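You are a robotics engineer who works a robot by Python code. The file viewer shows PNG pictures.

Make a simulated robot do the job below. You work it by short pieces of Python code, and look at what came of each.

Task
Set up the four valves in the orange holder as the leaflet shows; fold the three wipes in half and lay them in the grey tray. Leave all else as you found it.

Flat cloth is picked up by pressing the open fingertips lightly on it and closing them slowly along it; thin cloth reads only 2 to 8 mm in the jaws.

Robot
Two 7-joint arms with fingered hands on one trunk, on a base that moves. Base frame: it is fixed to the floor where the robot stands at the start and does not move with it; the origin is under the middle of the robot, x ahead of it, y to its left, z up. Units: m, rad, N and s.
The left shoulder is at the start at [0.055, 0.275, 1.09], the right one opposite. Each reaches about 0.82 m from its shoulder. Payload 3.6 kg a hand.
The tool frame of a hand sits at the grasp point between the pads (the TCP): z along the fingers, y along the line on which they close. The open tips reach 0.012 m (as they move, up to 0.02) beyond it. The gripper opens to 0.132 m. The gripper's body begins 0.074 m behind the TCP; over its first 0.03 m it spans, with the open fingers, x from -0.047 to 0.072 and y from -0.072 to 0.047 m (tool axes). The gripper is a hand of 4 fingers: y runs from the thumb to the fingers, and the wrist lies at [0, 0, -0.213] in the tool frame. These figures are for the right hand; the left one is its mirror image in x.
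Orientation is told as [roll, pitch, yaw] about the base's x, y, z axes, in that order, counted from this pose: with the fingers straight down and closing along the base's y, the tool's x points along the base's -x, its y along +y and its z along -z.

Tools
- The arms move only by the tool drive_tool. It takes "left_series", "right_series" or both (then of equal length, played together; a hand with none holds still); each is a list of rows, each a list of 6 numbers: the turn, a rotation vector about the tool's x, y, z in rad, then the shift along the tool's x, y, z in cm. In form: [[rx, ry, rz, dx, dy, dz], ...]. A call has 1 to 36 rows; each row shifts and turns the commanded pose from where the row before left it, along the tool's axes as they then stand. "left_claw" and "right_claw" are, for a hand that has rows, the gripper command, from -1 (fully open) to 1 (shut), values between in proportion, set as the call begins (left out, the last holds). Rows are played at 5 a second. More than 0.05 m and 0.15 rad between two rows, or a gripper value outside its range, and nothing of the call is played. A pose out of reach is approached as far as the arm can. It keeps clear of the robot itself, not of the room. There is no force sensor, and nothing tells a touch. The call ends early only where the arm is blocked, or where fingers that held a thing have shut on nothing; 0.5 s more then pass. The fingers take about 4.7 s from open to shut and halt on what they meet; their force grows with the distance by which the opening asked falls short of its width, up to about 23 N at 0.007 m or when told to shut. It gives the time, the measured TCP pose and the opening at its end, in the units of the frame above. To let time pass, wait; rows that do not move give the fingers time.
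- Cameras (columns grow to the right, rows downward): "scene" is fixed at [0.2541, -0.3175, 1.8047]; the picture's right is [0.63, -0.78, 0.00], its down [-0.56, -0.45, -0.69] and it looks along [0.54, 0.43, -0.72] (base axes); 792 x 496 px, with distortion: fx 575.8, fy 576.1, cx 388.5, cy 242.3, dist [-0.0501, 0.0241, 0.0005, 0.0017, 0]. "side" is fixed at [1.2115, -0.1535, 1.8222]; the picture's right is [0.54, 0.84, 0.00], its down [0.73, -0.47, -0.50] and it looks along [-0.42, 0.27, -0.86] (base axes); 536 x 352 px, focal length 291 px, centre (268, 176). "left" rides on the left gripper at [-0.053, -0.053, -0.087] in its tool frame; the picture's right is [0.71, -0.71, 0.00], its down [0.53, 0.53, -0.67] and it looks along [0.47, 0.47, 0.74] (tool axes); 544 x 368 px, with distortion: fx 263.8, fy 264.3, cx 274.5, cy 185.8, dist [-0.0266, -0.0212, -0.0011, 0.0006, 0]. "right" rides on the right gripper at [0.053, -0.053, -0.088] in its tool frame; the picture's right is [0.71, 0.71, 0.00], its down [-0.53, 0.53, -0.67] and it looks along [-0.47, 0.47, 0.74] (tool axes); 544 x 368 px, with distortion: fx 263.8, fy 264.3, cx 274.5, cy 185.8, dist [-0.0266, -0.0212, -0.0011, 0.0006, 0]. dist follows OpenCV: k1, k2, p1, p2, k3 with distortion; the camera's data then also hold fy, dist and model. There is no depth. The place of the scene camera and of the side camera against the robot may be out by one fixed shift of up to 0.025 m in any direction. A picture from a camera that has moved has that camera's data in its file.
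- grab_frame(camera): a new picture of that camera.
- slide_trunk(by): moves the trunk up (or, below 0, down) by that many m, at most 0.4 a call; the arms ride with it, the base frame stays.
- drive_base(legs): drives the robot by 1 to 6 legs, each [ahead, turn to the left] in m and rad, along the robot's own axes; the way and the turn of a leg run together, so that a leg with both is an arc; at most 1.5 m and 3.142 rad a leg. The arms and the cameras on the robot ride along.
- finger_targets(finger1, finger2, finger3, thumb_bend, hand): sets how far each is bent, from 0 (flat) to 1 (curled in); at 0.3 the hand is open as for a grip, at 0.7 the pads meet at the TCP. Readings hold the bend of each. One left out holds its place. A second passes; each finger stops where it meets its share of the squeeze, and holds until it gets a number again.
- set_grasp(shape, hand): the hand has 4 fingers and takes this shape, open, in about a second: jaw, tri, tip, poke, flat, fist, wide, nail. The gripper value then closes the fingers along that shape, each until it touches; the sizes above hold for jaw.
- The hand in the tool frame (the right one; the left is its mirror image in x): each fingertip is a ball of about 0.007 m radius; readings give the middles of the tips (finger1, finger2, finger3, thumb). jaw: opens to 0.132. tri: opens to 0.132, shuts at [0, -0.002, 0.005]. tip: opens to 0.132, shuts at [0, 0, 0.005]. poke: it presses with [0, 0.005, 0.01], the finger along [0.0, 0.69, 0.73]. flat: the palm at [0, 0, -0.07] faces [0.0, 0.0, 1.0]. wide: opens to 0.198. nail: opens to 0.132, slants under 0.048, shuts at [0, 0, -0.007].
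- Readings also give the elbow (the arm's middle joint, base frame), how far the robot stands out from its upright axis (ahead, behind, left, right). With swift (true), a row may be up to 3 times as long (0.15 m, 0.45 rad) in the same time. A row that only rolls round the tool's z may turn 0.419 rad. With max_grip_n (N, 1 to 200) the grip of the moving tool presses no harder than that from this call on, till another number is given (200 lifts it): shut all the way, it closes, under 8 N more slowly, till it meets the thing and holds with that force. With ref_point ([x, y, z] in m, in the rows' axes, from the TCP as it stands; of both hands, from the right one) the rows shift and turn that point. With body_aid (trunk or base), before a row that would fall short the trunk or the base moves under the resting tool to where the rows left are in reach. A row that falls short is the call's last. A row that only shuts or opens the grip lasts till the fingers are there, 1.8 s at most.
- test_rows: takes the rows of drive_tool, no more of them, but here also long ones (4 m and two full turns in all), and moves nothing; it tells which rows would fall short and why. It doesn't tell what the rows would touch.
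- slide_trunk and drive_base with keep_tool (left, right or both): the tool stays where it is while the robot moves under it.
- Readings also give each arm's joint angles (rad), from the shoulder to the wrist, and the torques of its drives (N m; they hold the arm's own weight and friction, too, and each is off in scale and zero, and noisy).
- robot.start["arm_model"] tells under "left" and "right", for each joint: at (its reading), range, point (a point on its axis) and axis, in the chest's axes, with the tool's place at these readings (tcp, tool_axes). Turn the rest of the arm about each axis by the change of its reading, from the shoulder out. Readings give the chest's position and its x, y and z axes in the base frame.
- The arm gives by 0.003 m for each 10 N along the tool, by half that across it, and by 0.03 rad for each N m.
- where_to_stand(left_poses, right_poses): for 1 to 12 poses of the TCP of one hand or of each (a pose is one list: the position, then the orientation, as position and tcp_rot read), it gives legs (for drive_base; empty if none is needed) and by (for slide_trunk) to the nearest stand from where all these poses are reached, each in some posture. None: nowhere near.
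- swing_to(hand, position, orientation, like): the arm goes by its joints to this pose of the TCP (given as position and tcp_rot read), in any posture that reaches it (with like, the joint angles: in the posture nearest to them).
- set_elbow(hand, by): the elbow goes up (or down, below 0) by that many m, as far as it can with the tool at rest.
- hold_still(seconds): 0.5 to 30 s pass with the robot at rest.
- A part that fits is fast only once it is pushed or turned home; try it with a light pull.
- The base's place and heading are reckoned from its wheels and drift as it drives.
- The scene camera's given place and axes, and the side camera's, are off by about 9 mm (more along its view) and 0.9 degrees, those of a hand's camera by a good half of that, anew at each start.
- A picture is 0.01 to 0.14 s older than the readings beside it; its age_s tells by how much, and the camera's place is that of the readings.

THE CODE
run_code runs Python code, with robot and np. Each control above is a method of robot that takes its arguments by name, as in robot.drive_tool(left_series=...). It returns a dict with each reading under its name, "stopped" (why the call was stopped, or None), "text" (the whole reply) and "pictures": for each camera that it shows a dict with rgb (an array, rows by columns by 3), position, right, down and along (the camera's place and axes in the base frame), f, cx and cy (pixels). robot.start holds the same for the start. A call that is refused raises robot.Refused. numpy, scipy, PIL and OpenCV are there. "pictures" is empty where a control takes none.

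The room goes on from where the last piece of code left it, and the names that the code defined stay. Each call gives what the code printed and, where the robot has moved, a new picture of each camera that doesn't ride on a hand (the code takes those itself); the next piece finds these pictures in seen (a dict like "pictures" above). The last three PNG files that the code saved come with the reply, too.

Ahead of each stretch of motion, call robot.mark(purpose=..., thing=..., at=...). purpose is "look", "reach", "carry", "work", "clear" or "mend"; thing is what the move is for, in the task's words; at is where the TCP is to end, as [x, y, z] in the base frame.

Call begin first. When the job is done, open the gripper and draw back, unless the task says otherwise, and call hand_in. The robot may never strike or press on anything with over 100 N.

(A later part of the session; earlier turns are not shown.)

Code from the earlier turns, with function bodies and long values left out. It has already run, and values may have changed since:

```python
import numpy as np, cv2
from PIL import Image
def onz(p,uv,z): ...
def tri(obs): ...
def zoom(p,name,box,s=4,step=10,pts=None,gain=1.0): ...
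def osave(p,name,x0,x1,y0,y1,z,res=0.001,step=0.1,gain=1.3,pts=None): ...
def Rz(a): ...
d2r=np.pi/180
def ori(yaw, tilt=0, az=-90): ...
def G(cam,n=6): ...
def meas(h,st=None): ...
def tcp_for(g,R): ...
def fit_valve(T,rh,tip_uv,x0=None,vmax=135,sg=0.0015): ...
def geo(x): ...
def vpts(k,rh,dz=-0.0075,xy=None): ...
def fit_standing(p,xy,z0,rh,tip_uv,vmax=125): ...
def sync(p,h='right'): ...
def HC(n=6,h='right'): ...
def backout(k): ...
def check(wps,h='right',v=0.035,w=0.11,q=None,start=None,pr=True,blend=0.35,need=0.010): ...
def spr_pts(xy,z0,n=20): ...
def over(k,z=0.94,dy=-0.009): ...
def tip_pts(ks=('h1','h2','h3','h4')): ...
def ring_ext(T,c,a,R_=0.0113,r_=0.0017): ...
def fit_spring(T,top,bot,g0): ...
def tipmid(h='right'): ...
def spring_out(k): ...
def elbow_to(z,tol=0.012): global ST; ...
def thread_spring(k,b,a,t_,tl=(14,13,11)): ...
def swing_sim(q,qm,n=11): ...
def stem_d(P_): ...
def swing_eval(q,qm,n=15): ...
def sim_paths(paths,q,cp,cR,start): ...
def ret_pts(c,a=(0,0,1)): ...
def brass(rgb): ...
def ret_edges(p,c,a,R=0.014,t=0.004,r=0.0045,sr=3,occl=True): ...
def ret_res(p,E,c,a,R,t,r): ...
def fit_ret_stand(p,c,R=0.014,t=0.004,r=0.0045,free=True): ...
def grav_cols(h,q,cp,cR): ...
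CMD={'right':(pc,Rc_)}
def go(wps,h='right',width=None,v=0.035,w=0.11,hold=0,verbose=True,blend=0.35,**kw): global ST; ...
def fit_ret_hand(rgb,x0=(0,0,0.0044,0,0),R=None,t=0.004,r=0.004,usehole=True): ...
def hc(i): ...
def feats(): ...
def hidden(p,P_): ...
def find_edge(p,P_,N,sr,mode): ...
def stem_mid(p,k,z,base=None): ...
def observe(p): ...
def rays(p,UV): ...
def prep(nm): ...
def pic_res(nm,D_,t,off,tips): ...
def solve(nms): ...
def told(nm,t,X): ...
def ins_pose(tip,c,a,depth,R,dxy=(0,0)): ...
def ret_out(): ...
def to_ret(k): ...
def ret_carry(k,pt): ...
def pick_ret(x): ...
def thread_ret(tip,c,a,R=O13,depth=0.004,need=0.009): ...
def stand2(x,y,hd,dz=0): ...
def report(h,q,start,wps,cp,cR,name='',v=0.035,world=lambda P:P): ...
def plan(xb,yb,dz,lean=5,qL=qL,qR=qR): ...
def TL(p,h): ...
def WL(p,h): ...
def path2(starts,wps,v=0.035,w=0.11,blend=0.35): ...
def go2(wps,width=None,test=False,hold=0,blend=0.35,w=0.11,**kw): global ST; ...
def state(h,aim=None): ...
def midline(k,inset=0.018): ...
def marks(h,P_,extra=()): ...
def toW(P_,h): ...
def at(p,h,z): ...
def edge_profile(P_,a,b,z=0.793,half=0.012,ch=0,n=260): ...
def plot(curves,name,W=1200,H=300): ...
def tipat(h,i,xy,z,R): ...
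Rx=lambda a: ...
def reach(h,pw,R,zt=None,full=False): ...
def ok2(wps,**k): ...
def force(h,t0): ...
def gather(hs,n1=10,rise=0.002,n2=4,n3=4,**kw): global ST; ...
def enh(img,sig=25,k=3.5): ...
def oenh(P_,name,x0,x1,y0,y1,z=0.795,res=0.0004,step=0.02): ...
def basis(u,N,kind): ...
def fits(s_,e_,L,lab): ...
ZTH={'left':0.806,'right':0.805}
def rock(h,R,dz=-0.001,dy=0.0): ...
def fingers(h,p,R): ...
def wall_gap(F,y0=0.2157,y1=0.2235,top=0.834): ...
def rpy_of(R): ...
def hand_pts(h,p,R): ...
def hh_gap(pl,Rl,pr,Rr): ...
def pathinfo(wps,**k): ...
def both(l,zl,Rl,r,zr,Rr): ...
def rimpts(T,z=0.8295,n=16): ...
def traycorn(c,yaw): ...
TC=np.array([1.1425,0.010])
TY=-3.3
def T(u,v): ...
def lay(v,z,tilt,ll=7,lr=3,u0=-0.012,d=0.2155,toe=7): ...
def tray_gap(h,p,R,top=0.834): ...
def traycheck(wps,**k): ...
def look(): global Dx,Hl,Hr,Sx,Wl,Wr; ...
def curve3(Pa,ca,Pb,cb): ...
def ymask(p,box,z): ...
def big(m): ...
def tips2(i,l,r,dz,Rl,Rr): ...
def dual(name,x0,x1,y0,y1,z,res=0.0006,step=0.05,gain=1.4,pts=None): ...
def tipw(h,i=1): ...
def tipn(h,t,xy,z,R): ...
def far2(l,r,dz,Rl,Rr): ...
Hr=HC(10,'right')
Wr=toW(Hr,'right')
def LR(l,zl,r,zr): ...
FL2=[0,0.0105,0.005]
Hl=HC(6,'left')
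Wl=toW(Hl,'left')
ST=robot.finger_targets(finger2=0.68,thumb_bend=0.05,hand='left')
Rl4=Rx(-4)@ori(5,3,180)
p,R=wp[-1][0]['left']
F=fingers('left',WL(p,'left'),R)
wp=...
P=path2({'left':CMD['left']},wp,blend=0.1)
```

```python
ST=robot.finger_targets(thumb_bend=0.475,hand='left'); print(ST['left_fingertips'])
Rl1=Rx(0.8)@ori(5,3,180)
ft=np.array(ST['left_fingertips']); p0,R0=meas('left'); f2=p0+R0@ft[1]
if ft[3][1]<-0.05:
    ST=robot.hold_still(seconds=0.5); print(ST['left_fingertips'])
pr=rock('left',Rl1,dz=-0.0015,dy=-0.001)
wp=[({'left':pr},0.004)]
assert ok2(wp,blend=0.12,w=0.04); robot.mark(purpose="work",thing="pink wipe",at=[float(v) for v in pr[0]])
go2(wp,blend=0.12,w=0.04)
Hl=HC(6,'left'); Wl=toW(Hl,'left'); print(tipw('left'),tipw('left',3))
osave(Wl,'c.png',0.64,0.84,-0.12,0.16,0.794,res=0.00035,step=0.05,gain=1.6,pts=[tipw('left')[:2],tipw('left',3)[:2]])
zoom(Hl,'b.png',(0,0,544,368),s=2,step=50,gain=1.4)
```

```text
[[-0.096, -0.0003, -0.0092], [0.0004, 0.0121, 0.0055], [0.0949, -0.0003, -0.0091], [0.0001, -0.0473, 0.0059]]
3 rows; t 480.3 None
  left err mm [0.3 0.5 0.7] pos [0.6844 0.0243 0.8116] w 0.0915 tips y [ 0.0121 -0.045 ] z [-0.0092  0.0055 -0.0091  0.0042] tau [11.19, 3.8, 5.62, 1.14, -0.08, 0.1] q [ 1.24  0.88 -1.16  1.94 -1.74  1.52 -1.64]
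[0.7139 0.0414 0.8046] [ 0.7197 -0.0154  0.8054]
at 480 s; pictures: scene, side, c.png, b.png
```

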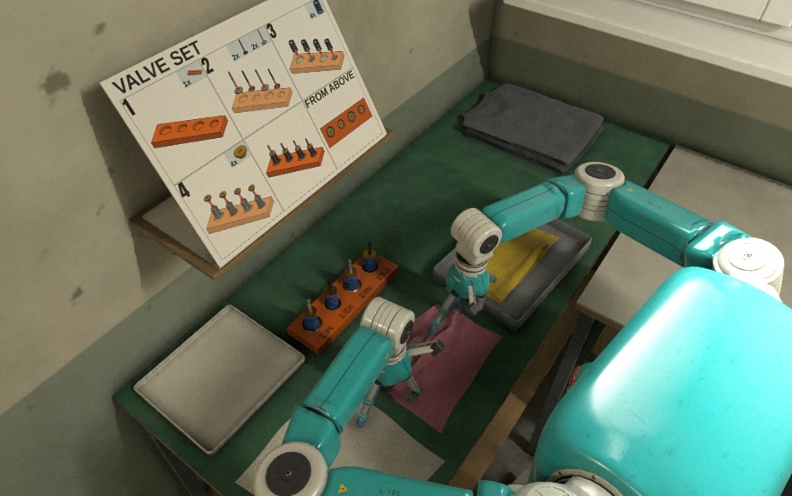

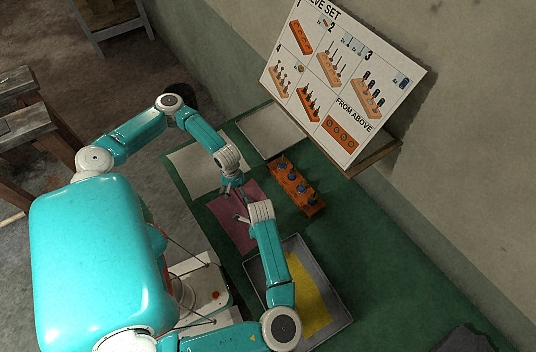

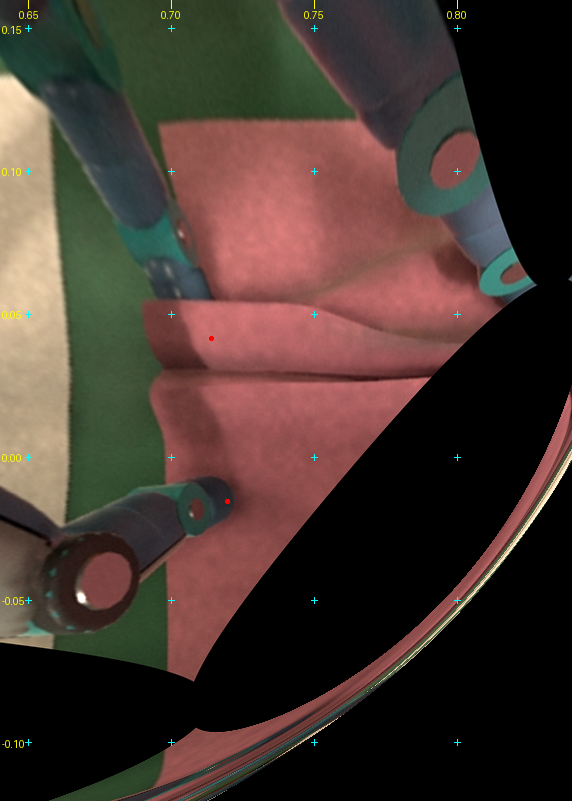

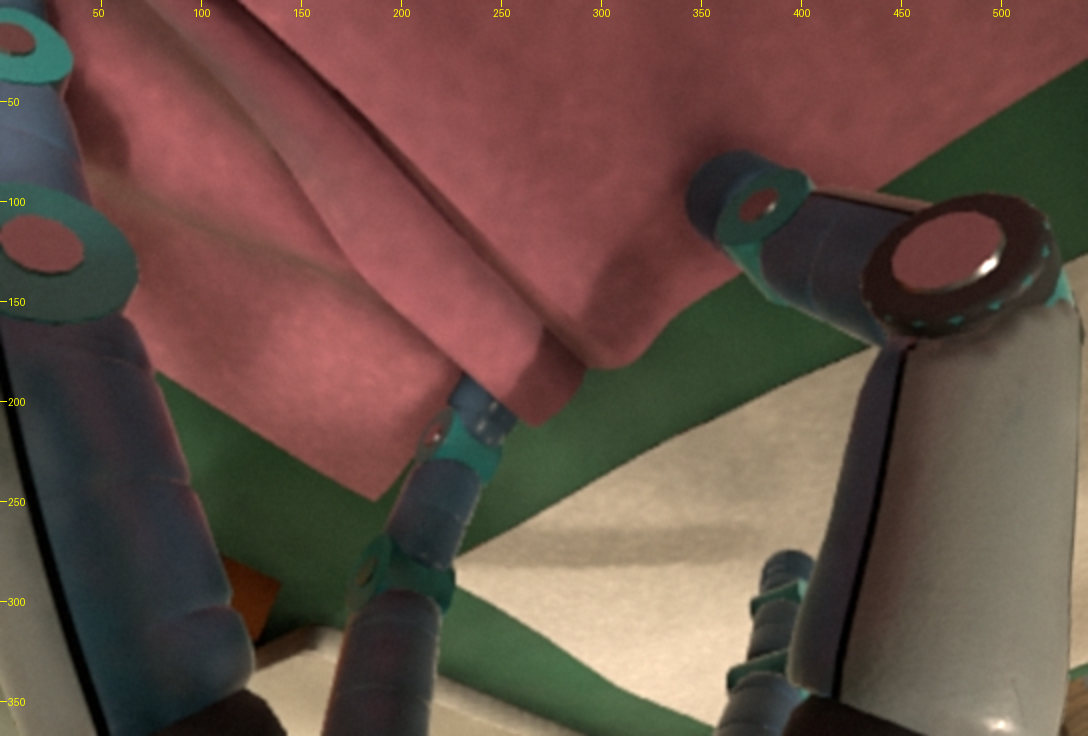

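```python
Rl2=Rx(1.8)@ori(5,3,180)
p0,R0=CMD['left']; ft=np.array(ST['left_fingertips']); p1=p0+R0@ft[1]-Rl2@ft[1]
wp=[({'left':(p1,Rl2)},0.004)]
assert ok2(wp,blend=0.12,w=0.04); go2(wp,blend=0.12,w=0.04); print(tipw('left'),tipw('left',3))
ST=robot.finger_targets(thumb_bend=0.68,hand='left'); state('left'); print(tipw('left'),tipw('left',3))
look()
dual('a.png',0.65,1.0,-0.17,0.2,0.794)
zoom(Hl,'c.png',(200,110,380,250),s=6,step=10,gain=1.9,pts=marks('left',Hl))
zoom(Hl,'b.png',(0,0,544,368),s=2,step=50,gain=1.4)
```

```text
1 rows; t 480.7 None
  left err mm [ 0.2 -0.1  1. ] pos [0.6844 0.0236 0.8116] w 0.0913 tips y [ 0.0112 -0.0437] z [-0.0092  0.0065 -0.0091  0.0051] tau [11.87, 2.9, 5.67, 0.7, -0.31, 0.15] q [ 1.24  0.88 -1.16  1.95 -1.75  1.51 -1.63]
[0.7139 0.0399 0.8037] [ 0.7185 -0.0148  0.804 ]
  left err mm [ 0.6 -3.6  3.3] pos [0.6847 0.0201 0.8139] w 0.0839 tips y [ 0.0096 -0.0182] z [-0.0092  0.0059 -0.0091  0.0081] tau [11.59, 4.14, 4.97, -0.32, -1.36, 0.19] q [ 1.24  0.88 -1.16  1.96 -1.74  1.52 -1.64]
[0.7145 0.0348 0.8065] [0.7175 0.0072 0.804 ]
at 482 s; pictures: scene, side, a.png, c.png, b.png
```

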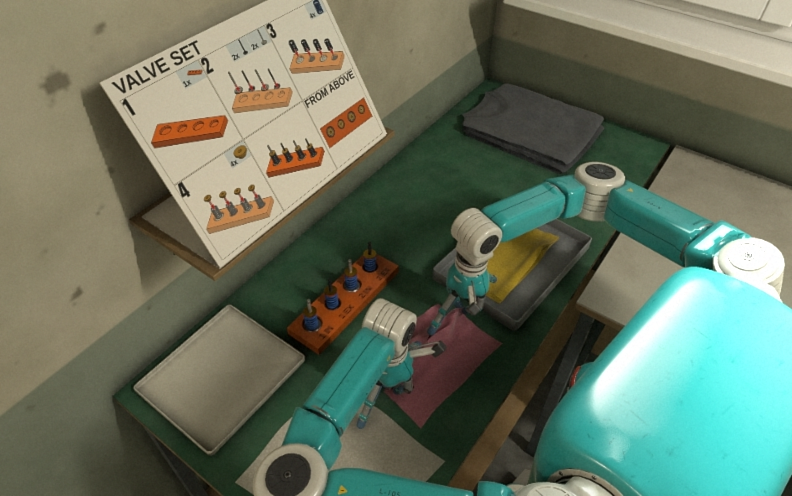

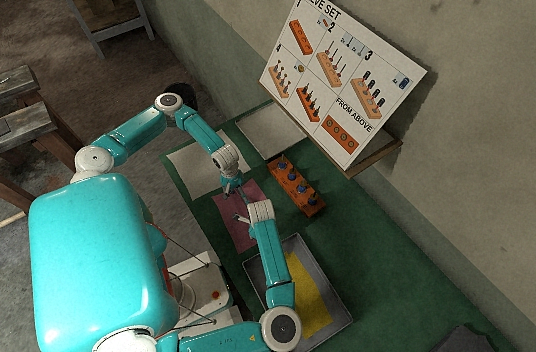

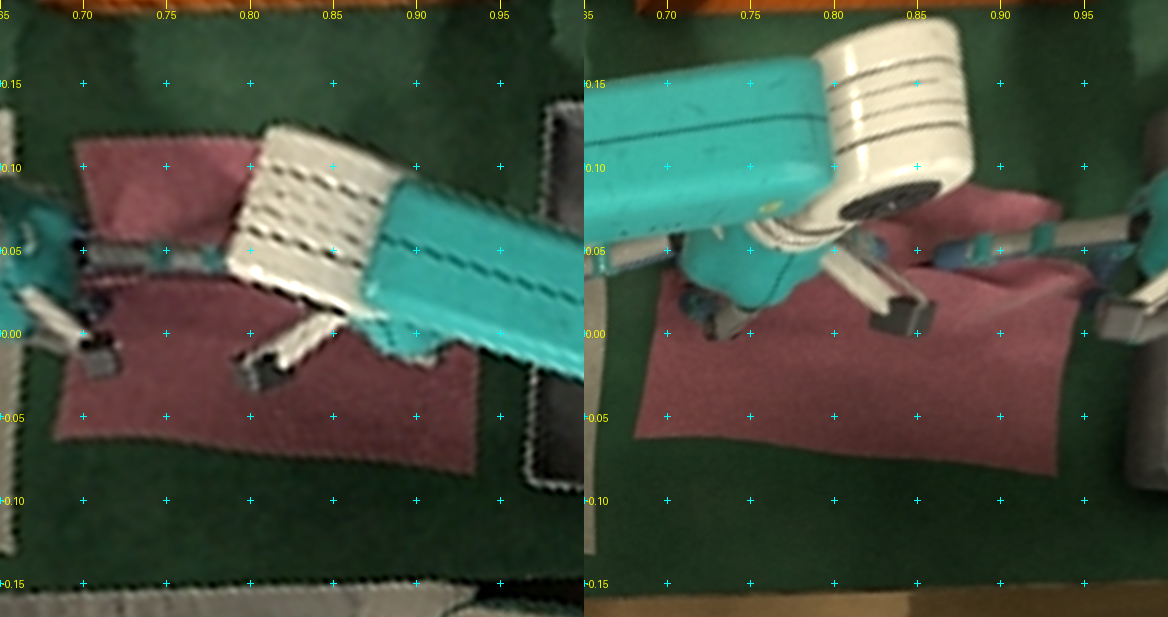

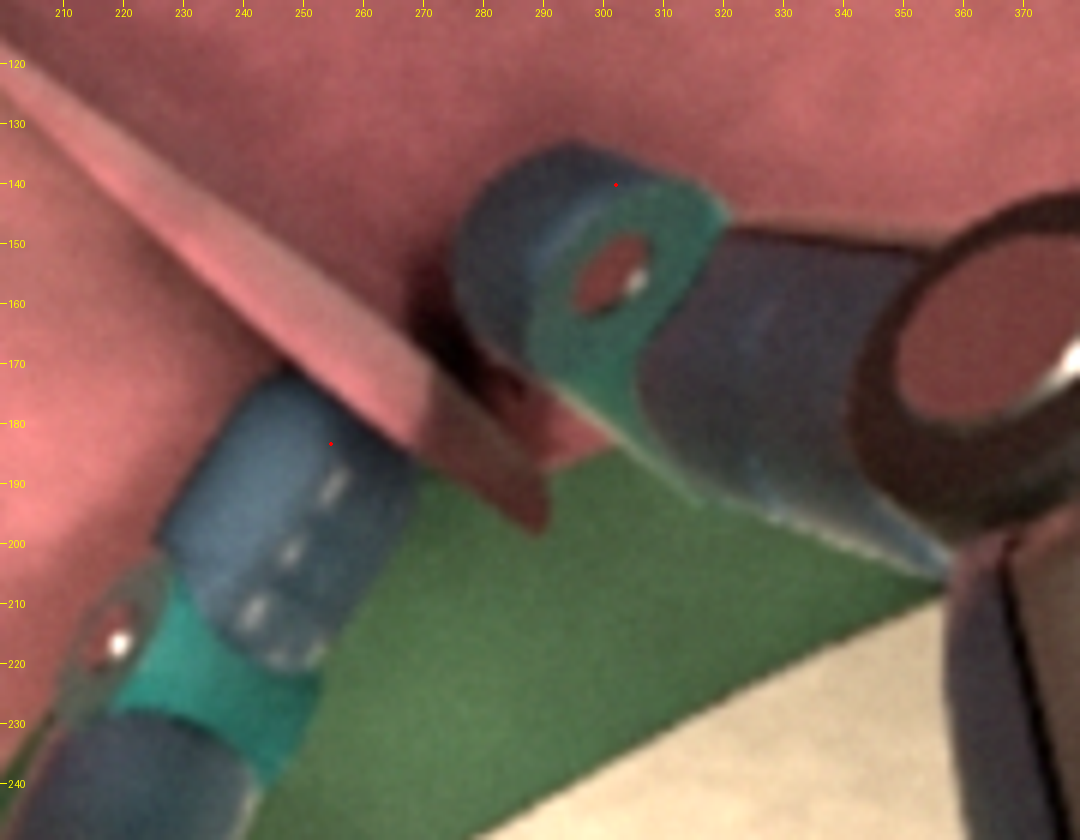

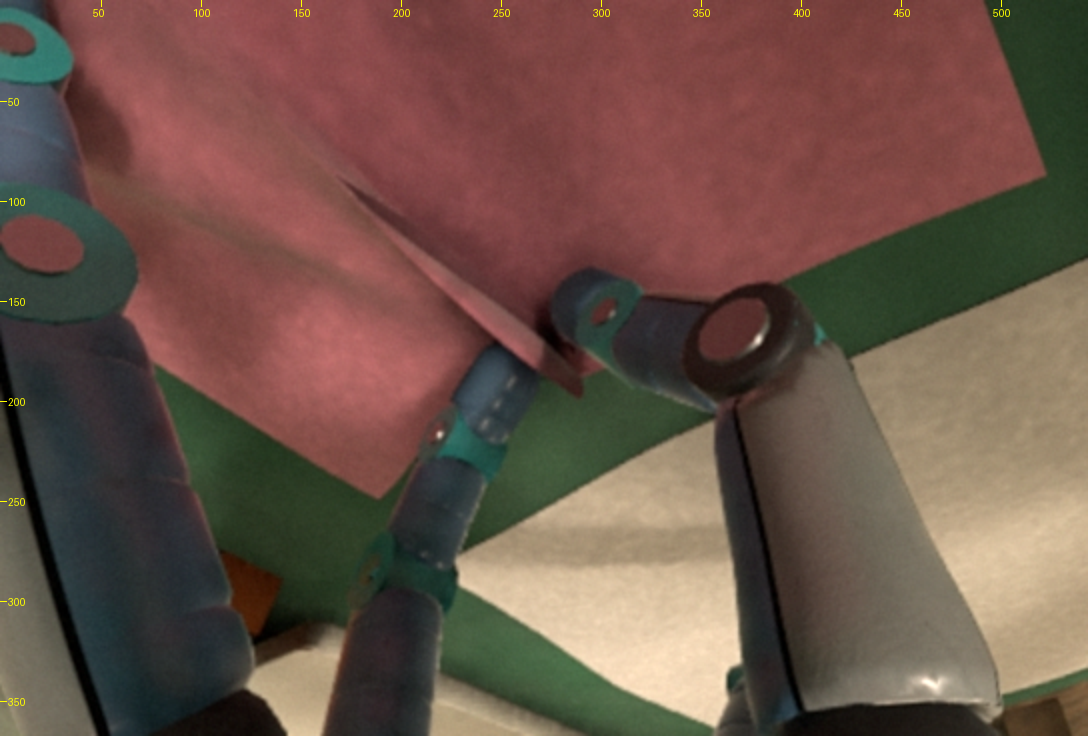

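```python
ST=robot.finger_targets(finger2=0.74,thumb_bend=0.74,hand='left'); state('left'); print(tipw('left'),tipw('left',3))
Hl0=HC(6,'left'); Dx=G('side',4); Sx=G('scene',4); dual('d.png',0.65,1.0,-0.17,0.2,0.794)
wl=WL(CMD['left'][0],'left'); wr=WL(CMD['right'][0],'right'); print(wl,wr,np.linalg.norm((wl-wr)[:2]))
wp=[(both((0.714,0.026),0.835,Rx(1)@ori(6,4,180),(0.934,0.012),0.842,Rx(0)@ori(-7,1.5,0)),0.008),
    (both((0.714,0.020),0.865,Rx(0)@ori(7,5,180),(0.935,0.012),0.864,Rx(0)@ori(-7,2,0)),0.012)]
P=pathinfo(wp,blend=0.25); assert ok2(wp,blend=0.25)
robot.mark(purpose="carry",thing="pink wipe",at=[float(v) for v in wp[-1][0]['right'][0]])
go2(wp,blend=0.25)
look()
zoom(Hl0,'c.png',(200,110,380,250),s=5,step=10,gain=1.9)
dual('a.png',0.65,1.0,-0.17,0.2,0.794)
zoom(Hl,'b.png',(0,0,544,368),s=2,step=50,gain=1.4)
```

```text
left err mm [-0.2 -0.7  1.2] pos [0.6839 0.023  0.8118] w 0.0819 tips y [ 0.0084 -0.0068] z [-0.0092  0.0047 -0.0091  0.0037] tau [12.28, 3.74, 5.89, 1.16, -0.41, 0.1] q [ 1.24  0.88 -1.16  1.96 -1.75  1.51 -1.63]
[0.7137 0.0365 0.8057] [0.7156 0.0214 0.8064]
[0.7147 0.0287 0.809 ] [0.933 0.011 0.839] 0.21902583176202922
8 rows; dist [0.221 0.221 0.221 0.221 0.221 0.221 0.221 0.221] 
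 gap [0.019, 0.019, 0.018, 0.017, 0.017, 0.017, 0.017, 0.017]
8 rows; t 485.1 None
  left err mm [-0.2 -0.1 -0.2] pos [0.6833 0.0149 0.8648] w 0.0817 tips y [ 0.0077 -0.0052] z [-0.0092  0.0049 -0.0091  0.0036] tau [13.54, 3.33, 6.86, 0.6, -0.27, 0.29] q [ 1.3   0.93 -1.08  2.   -1.61  1.57 -1.59]
  right err mm [-0.2  2.5 -0.6] pos [0.9073 0.0086 0.8634] w 0.0826 tips y [ 0.0082 -0.0063] z [-0.0104  0.0046 -0.0097  0.005 ] tau [13.39, 2.49, 4.9, 1.23, 0.1, -0.03] q [ 1.41  0.57 -1.1   1.7   1.47 -1.67  1.39]
at 486 s; pictures: scene, side, c.png, a.png, b.png
```

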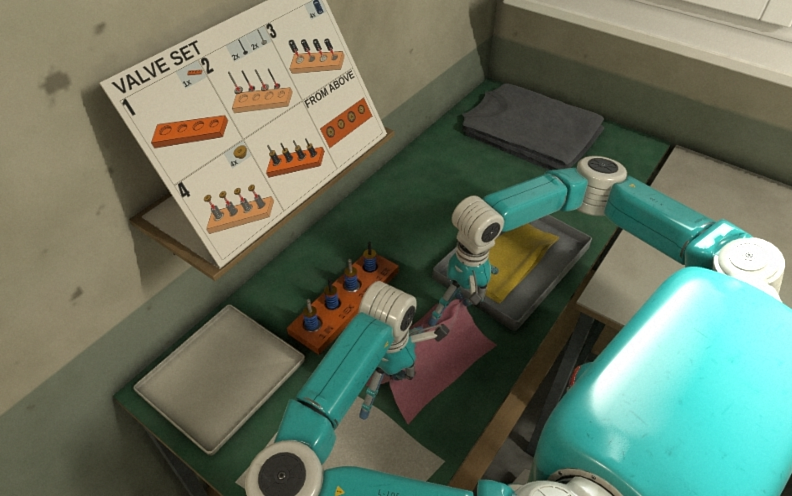

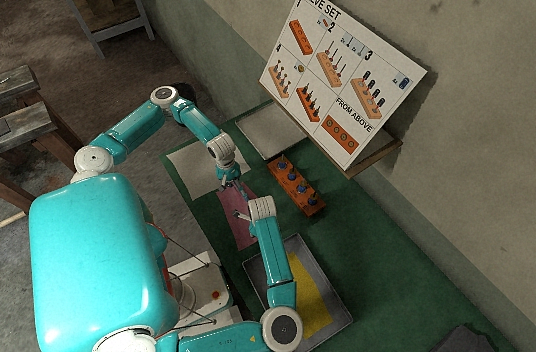

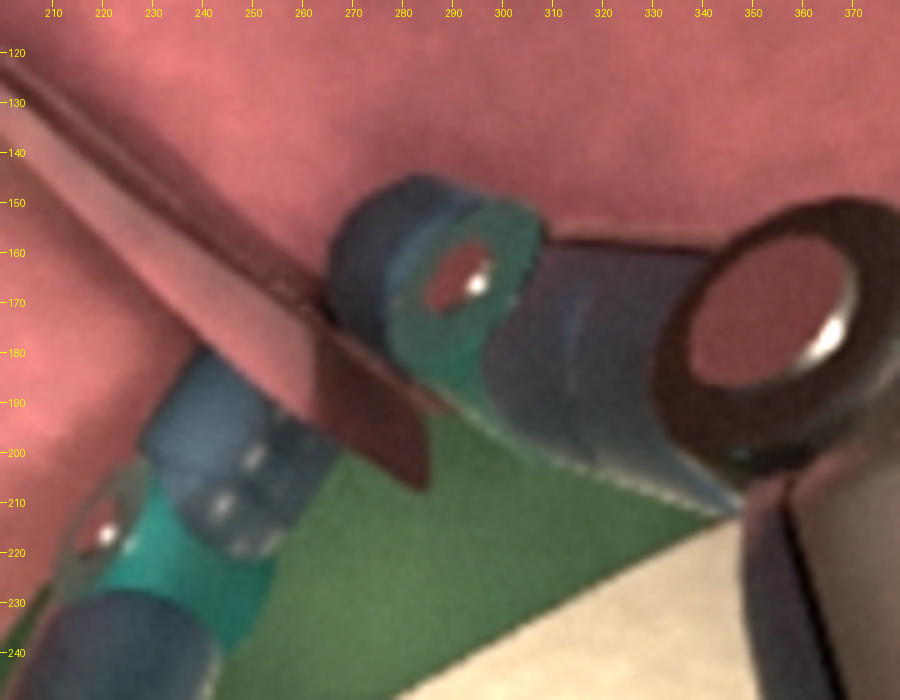

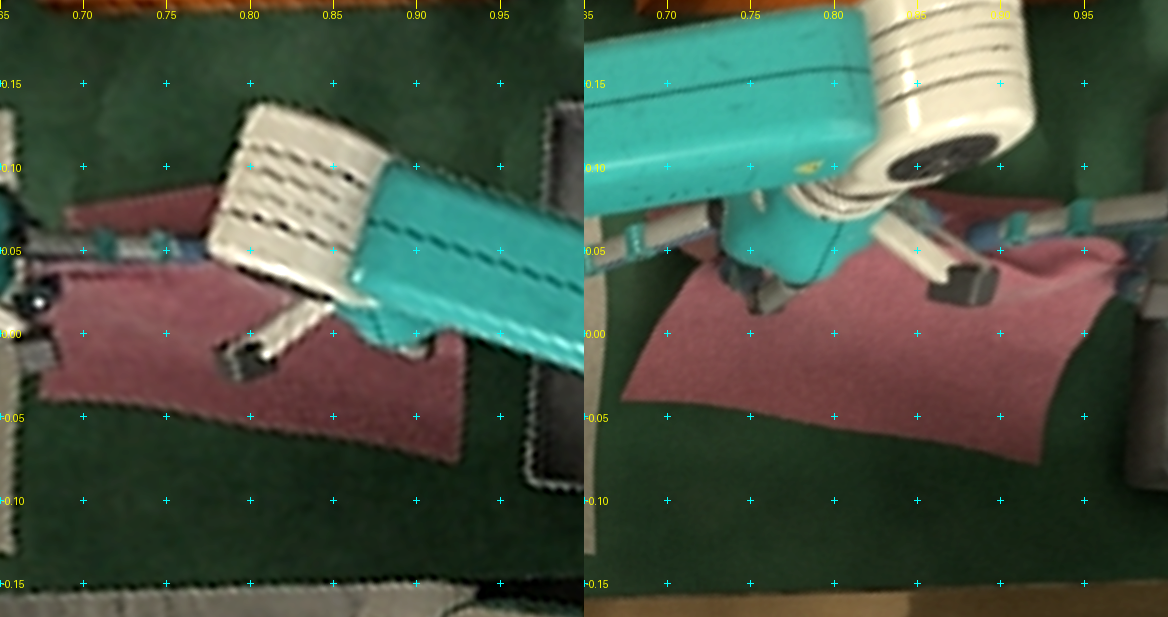

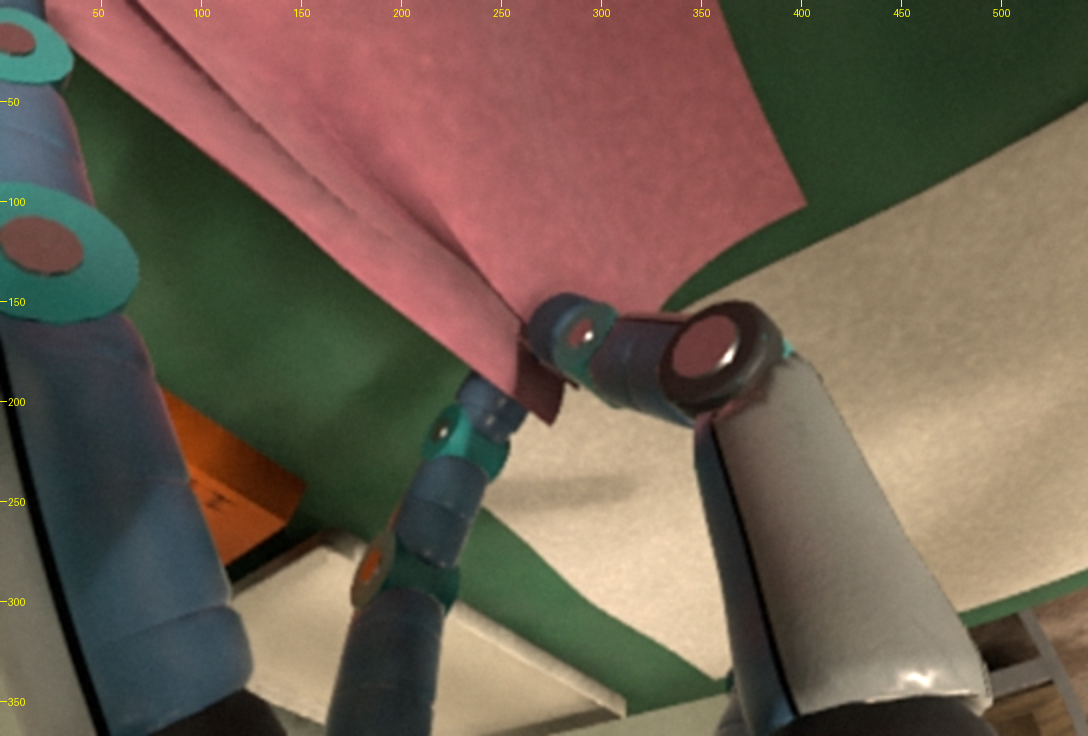

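```python
D_=0.2215
wp1=[(both((0.716,0.018),0.945,Rx(2)@ori(7,6,180),(0.9375,0.011),0.945,Rx(2)@ori(-7,2,0)),0.02),
     (lay(0.02,0.955,8,9,u0=-0.12,d=D_),0.035),(lay(0.055,0.945,14,14,u0=0.004,d=D_),0.03)]
traycheck(wp1); P=pathinfo(wp1); assert ok2(wp1)
robot.mark(purpose="carry",thing="pink wipe",at=[float(v) for v in wp1[-1][0]['right'][0]])
go2(wp1)
look()
zoom(Hr,'c.png',(0,0,544,368),s=2,step=50,gain=1.3)
zoom(Hl,'b.png',(0,0,544,368),s=2,step=50,gain=1.3)
zoom(Sx,'a.png',(440,150,570,290),s=8,step=10,gain=1.4)
```

```text
left [0.173, 0.176, 0.182, 0.19, 0.198, 0.197, 0.182, 0.163, 0.148, 0.139, 0.137, 0.126, 0.113, 0.105, 0.103, 0.104, 0.097, 0.096] ('outer', 0.096)
right [0.045, 0.05, 0.061, 0.076, 0.091, 0.1, 0.1, 0.103, 0.115, 0.126, 0.13, 0.13, 0.119, 0.111, 0.109, 0.11, 0.106, 0.105] ('far', 0.045)
18 rows; dist [0.221 0.221 0.221 0.221 0.222 0.222 0.222 0.222 0.222 0.222 0.222 0.222 0.222 0.222 0.222 0.222 0.222 0.222] 
 gap [0.017, 0.017, 0.017, 0.017, 0.017, 0.017, 0.017, 0.018, 0.018, 0.018, 0.018, 0.019, 0.02, 0.02, 0.021, 0.022, 0.022, 0.023]
18 rows; t 489.9 None
  left err mm [-0.5 -0.5 -0.9] pos [1.0077 0.0681 0.9451] w 0.0817 tips y [ 0.0077 -0.0052] z [-0.0092  0.0049 -0.0091  0.0036] tau [14.7, 4.51, 5.11, 0.69, -0.38, 0.04] q [ 1.78  0.07 -1.12  0.99 -1.76  1.41 -1.71]
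  right err mm [ 0.1  2.2 -0.2] pos [1.2325 0.0572 0.9448] w 0.0826 tips y [ 0.0082 -0.0063] z [-0.0104  0.0046 -0.0097  0.005 ] tau [11.02, 5.52, 5.07, 0.77, -0.01, 0.02] q [ 1.21  1.32 -0.86  1.69  1.55 -1.53  0.68]
at 493 s; pictures: scene, side, c.png, b.png, a.png
```

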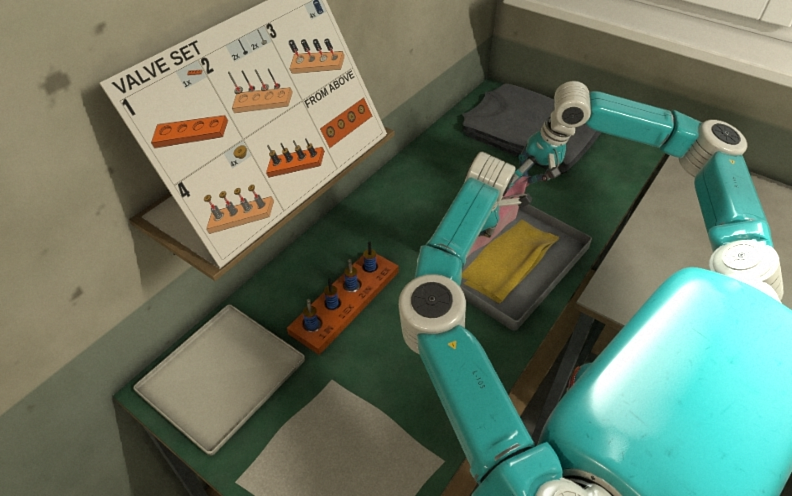

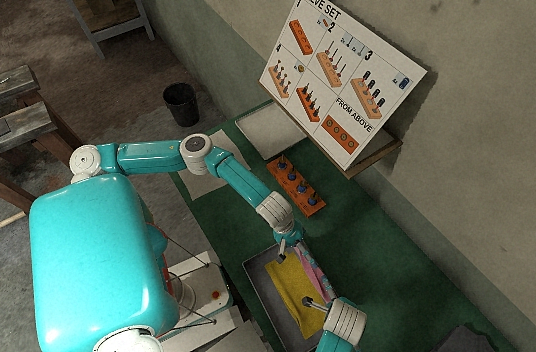

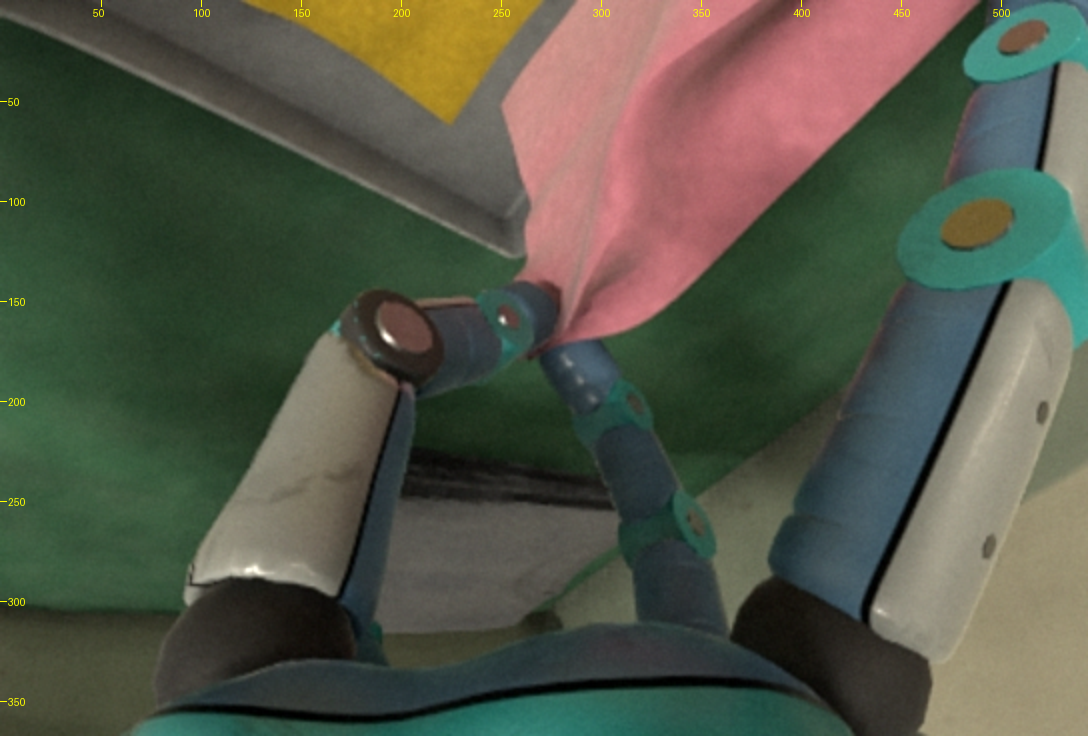

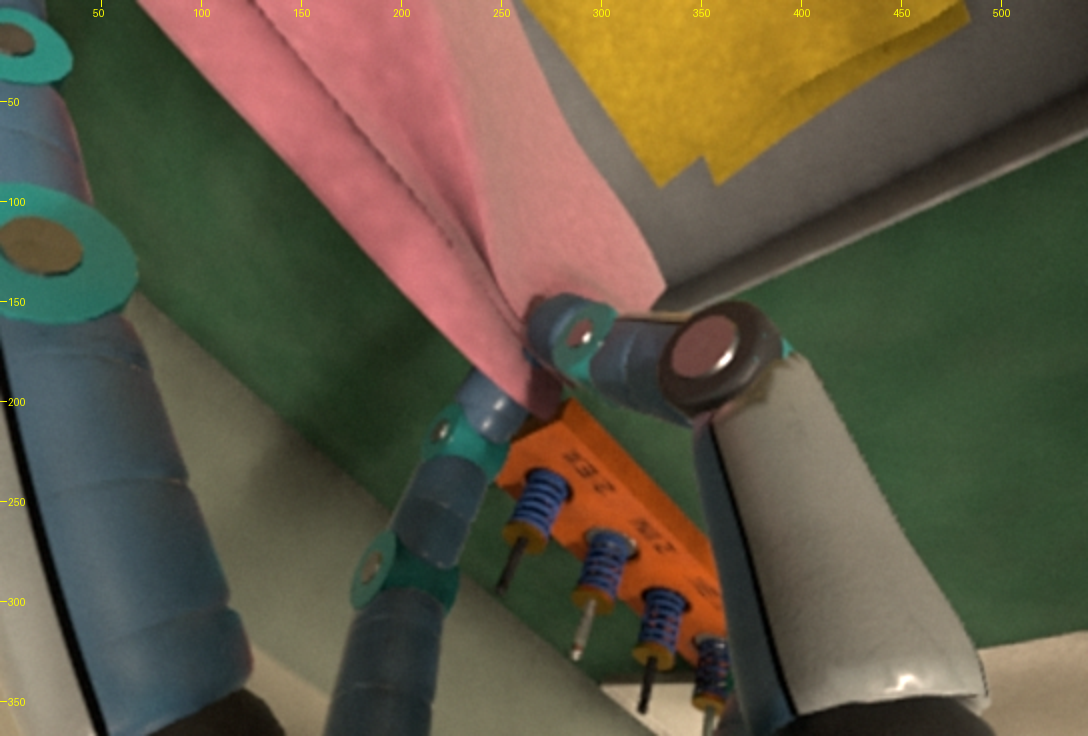

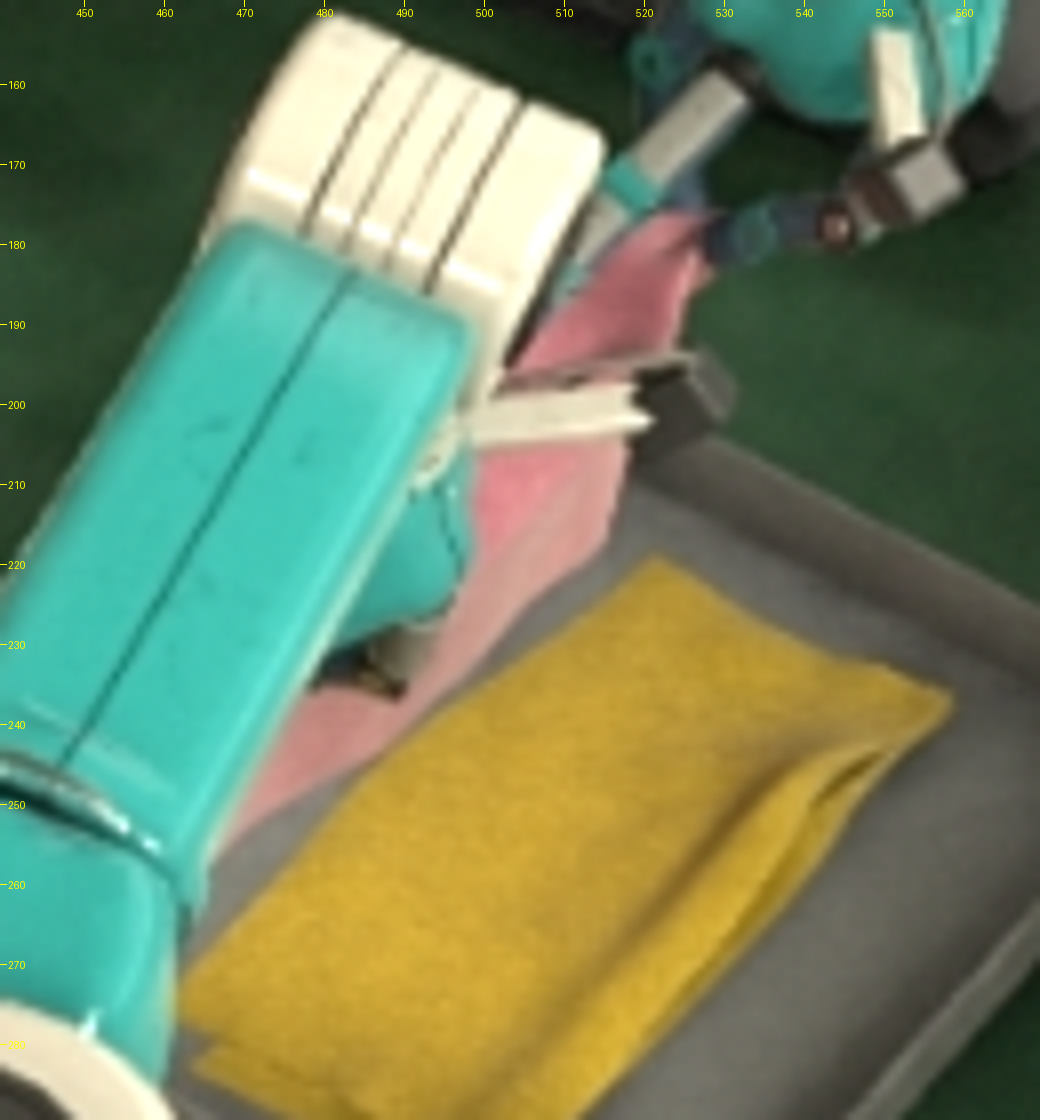

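```python
import inspect
look()
zoom(Sx,'s.png',(400,100,660,300),s=4,step=20,gain=1.3)
zoom(Dx,'d.png',(200,90,400,260),s=5,step=20,gain=1.3)
Image.fromarray(np.hstack([np.clip(Hl['rgb']*1.3,0,255).astype(np.uint8),np.clip(Hr['rgb']*1.3,0,255).astype(np.uint8)])).resize((1632,552)).save('h.png')
for h in ('left','right'): print(h, WL(meas(h)[0],h), tipw(h,1), tipw(h,3))
```

```text
left [1.0385 0.0706 0.9435] [1.039  0.0792 0.9404] [1.0387 0.0663 0.9388]
right [1.2597 0.0605 0.9459] [1.2613 0.0694 0.9433] [1.2585 0.0557 0.9396]
at 498 s; pictures: s.png, d.png, h.png
```

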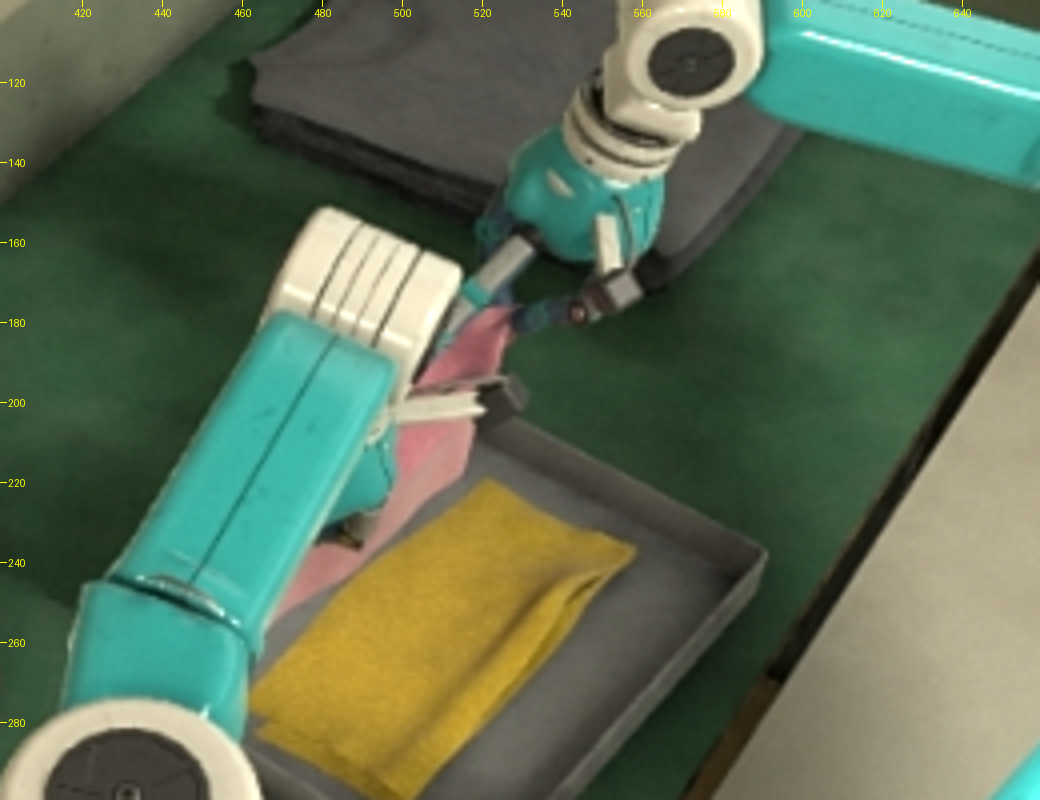

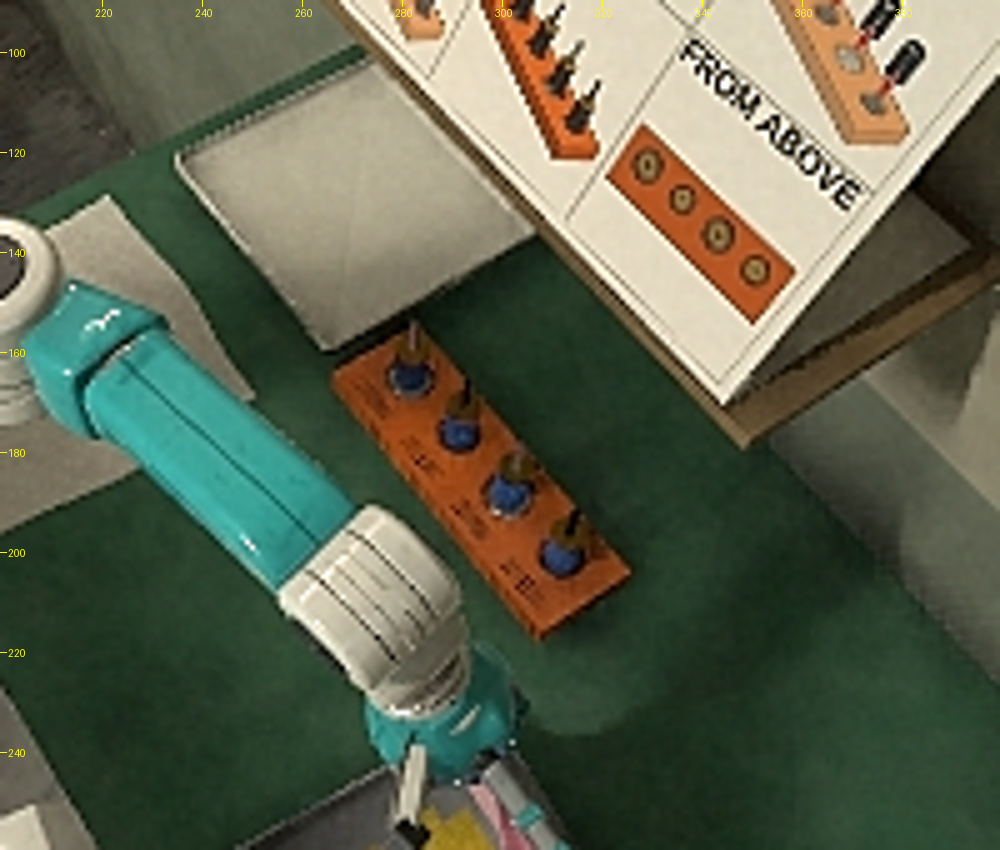

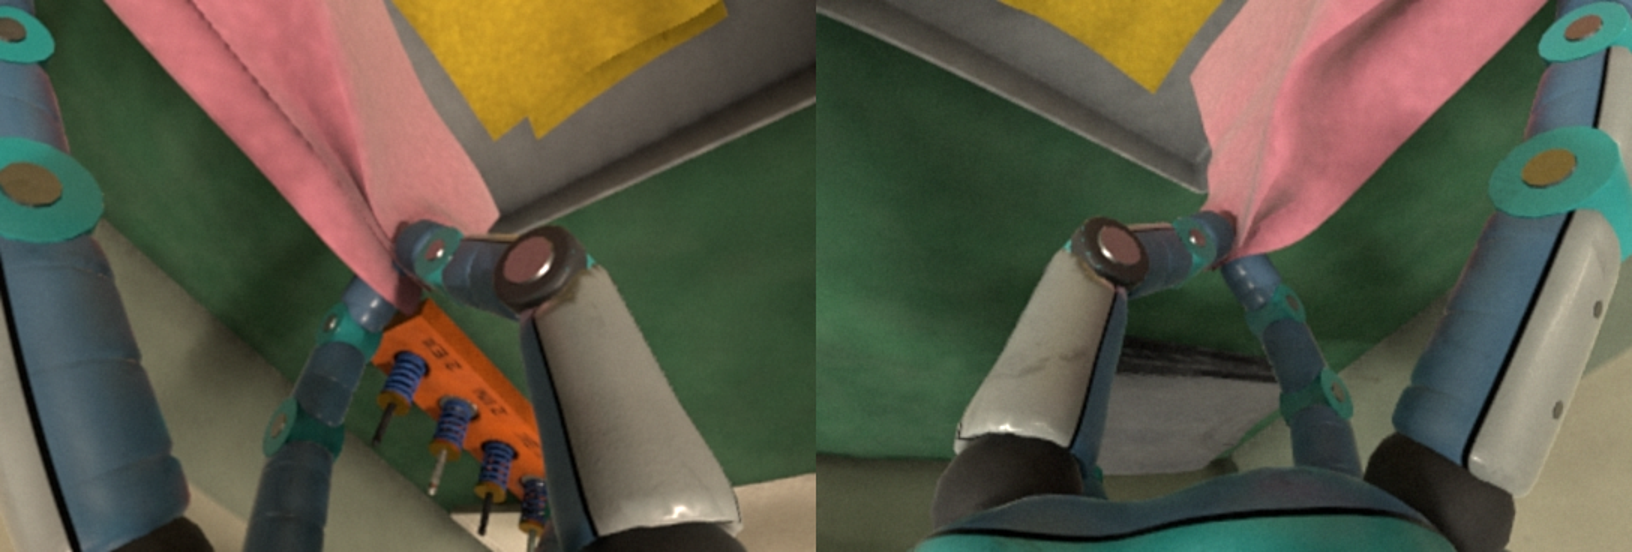

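```python
zoom(Dx,'d.png',(230,210,380,350),s=7,step=10,gain=1.4)
print(tri([(Wr,(250,52)),(Sx,(515,218))]))
for z in (0.83,0.84,0.85,0.86):
    print(z,'L',onz(Wl,(332,143),z).round(4),'R',onz(Wr,(250,52),z).round(4), 'S',onz(Sx,(515,218),z).round(4))
print('yellow corners L cam',onz(Wl,(330,93),0.80).round(4),onz(Wl,(357,92),0.80).round(4),onz(Wl,(483,9),0.80).round(4),' R cam',onz(Wr,(227,62),0.80).round(4))
print('tray corner L',onz(Wl,(335,154),0.8295).round(4),'R',onz(Wr,(260,129),0.8295).round(4))
print(traycorn(TC,TY))
```

```text
(array([1.2533, 0.0691, 0.8169]), [0.0003, 0.0003])
0.83 L [0.9992 0.0926 0.83  ] R [1.25  0.065 0.83 ] S [1.2398 0.0635 0.83  ]
0.84 L [1.0027 0.088  0.84  ] R [1.2475 0.0616 0.84  ] S [1.2295 0.0595 0.84  ]
0.85 L [1.0062 0.0834 0.85  ] R [1.245  0.0582 0.85  ] S [1.2193 0.0556 0.85  ]
0.86 L [1.0097 0.0788 0.86  ] R [1.2425 0.0548 0.86  ] S [1.209  0.0516 0.86  ]
yellow corners L cam [1.0277 0.0811 0.8   ] [1.0158 0.063  0.8   ] [ 1.0163 -0.0282  0.8   ]  R cam [1.274  0.0627 0.8   ]
tray corner L [0.9894 0.0966 0.8295] R [1.3033 0.108  0.8295]
[[ 0.9768 -0.0887]
 [ 1.2957 -0.1071]
 [ 1.3082  0.1087]
 [ 0.9893  0.1271]]
at 498 s; pictures: d.png
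```

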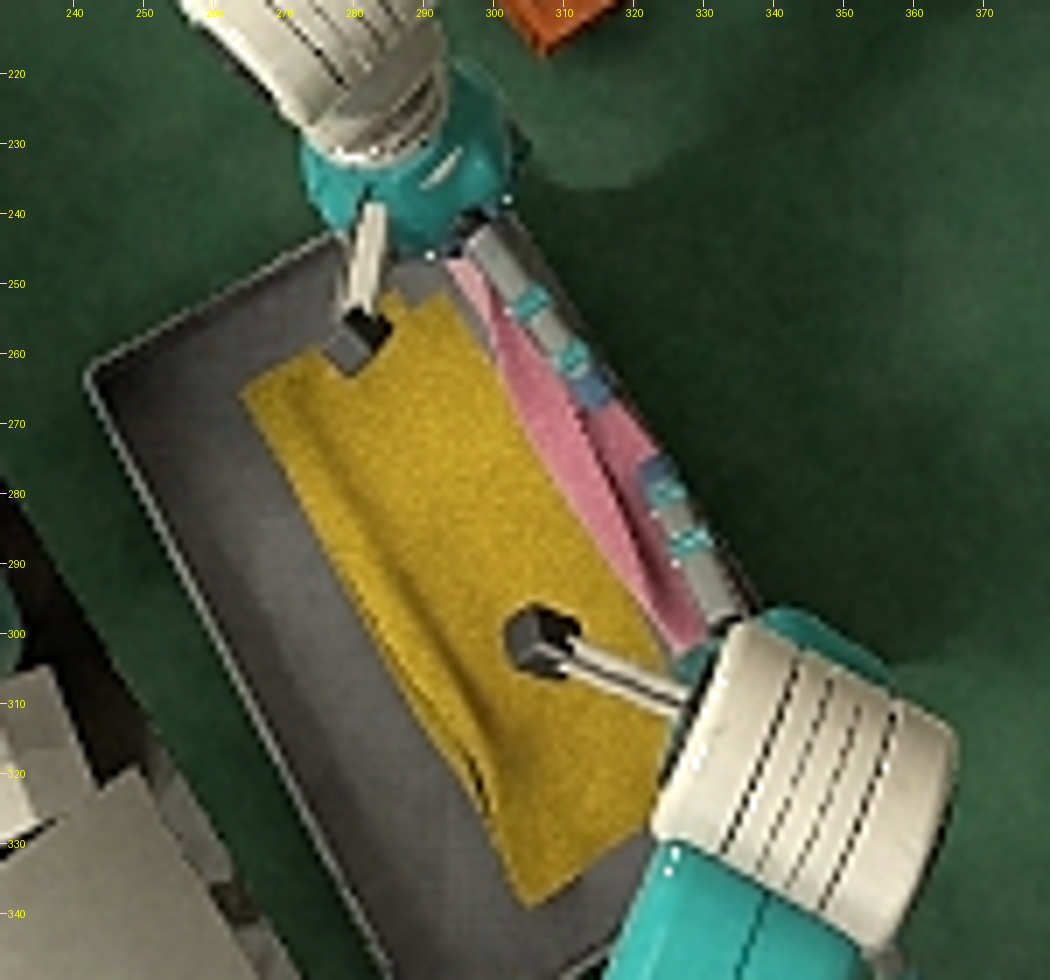

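```python
def lay2(vl,zl,vr,zr,tilt,ll,lr=3,u0=0.004,d=None,toe=7,tl=None):
    d=D_ if d is None else d
    Q=Rz(TY*d2r); du=np.sqrt(d*d-(vl-vr)**2-(zl-zr)**2)
    return both(T(u0-du/2,vl),zl,Q@Rx(tilt if tl is None else tl)@ori(toe,ll,180),T(u0+du/2,vr),zr,Q@Rx(tilt)@ori(-toe,lr,0))
wp=[(lay2(0.067,0.917,0.074,0.935,16,17,u0=0.011),0.012),(lay2(0.061,0.902,0.065,0.912,17,17,u0=0.011),0.008),(lay2(-0.033,0.828,-0.040,0.827,24,9,u0=0.011,toe=8),0.011)]
print(ok2(wp,blend=0.25)); go2(wp,test=True,blend=0.25)
```

```text
True
left 21 rows margins [1.19 0.38 1.19 0.94 0.78 0.61 1.28] maxj2 0.07 minj4 0.98 shelf 0.172
right 21 rows margins [1.76 0.93 1.69 0.32 1.31 0.49 2.03] maxj2 1.63 minj4 1.64 shelf 0.304
every row is in reach
left fingertips at the last pose, as now bent (base frame): [[1.103, -0.023, 0.854], [1.011, -0.011, 0.826], [0.915, -0.024, 0.817], [1.012, -0.024, 0.821]]
right fingertips at the last pose, as now bent (base frame): [[1.14, -0.026, 0.846], [1.236, -0.029, 0.825], [1.329, -0.058, 0.826], [1.233, -0.041, 0.82]]
at 502 s; pictures: scene, side
```

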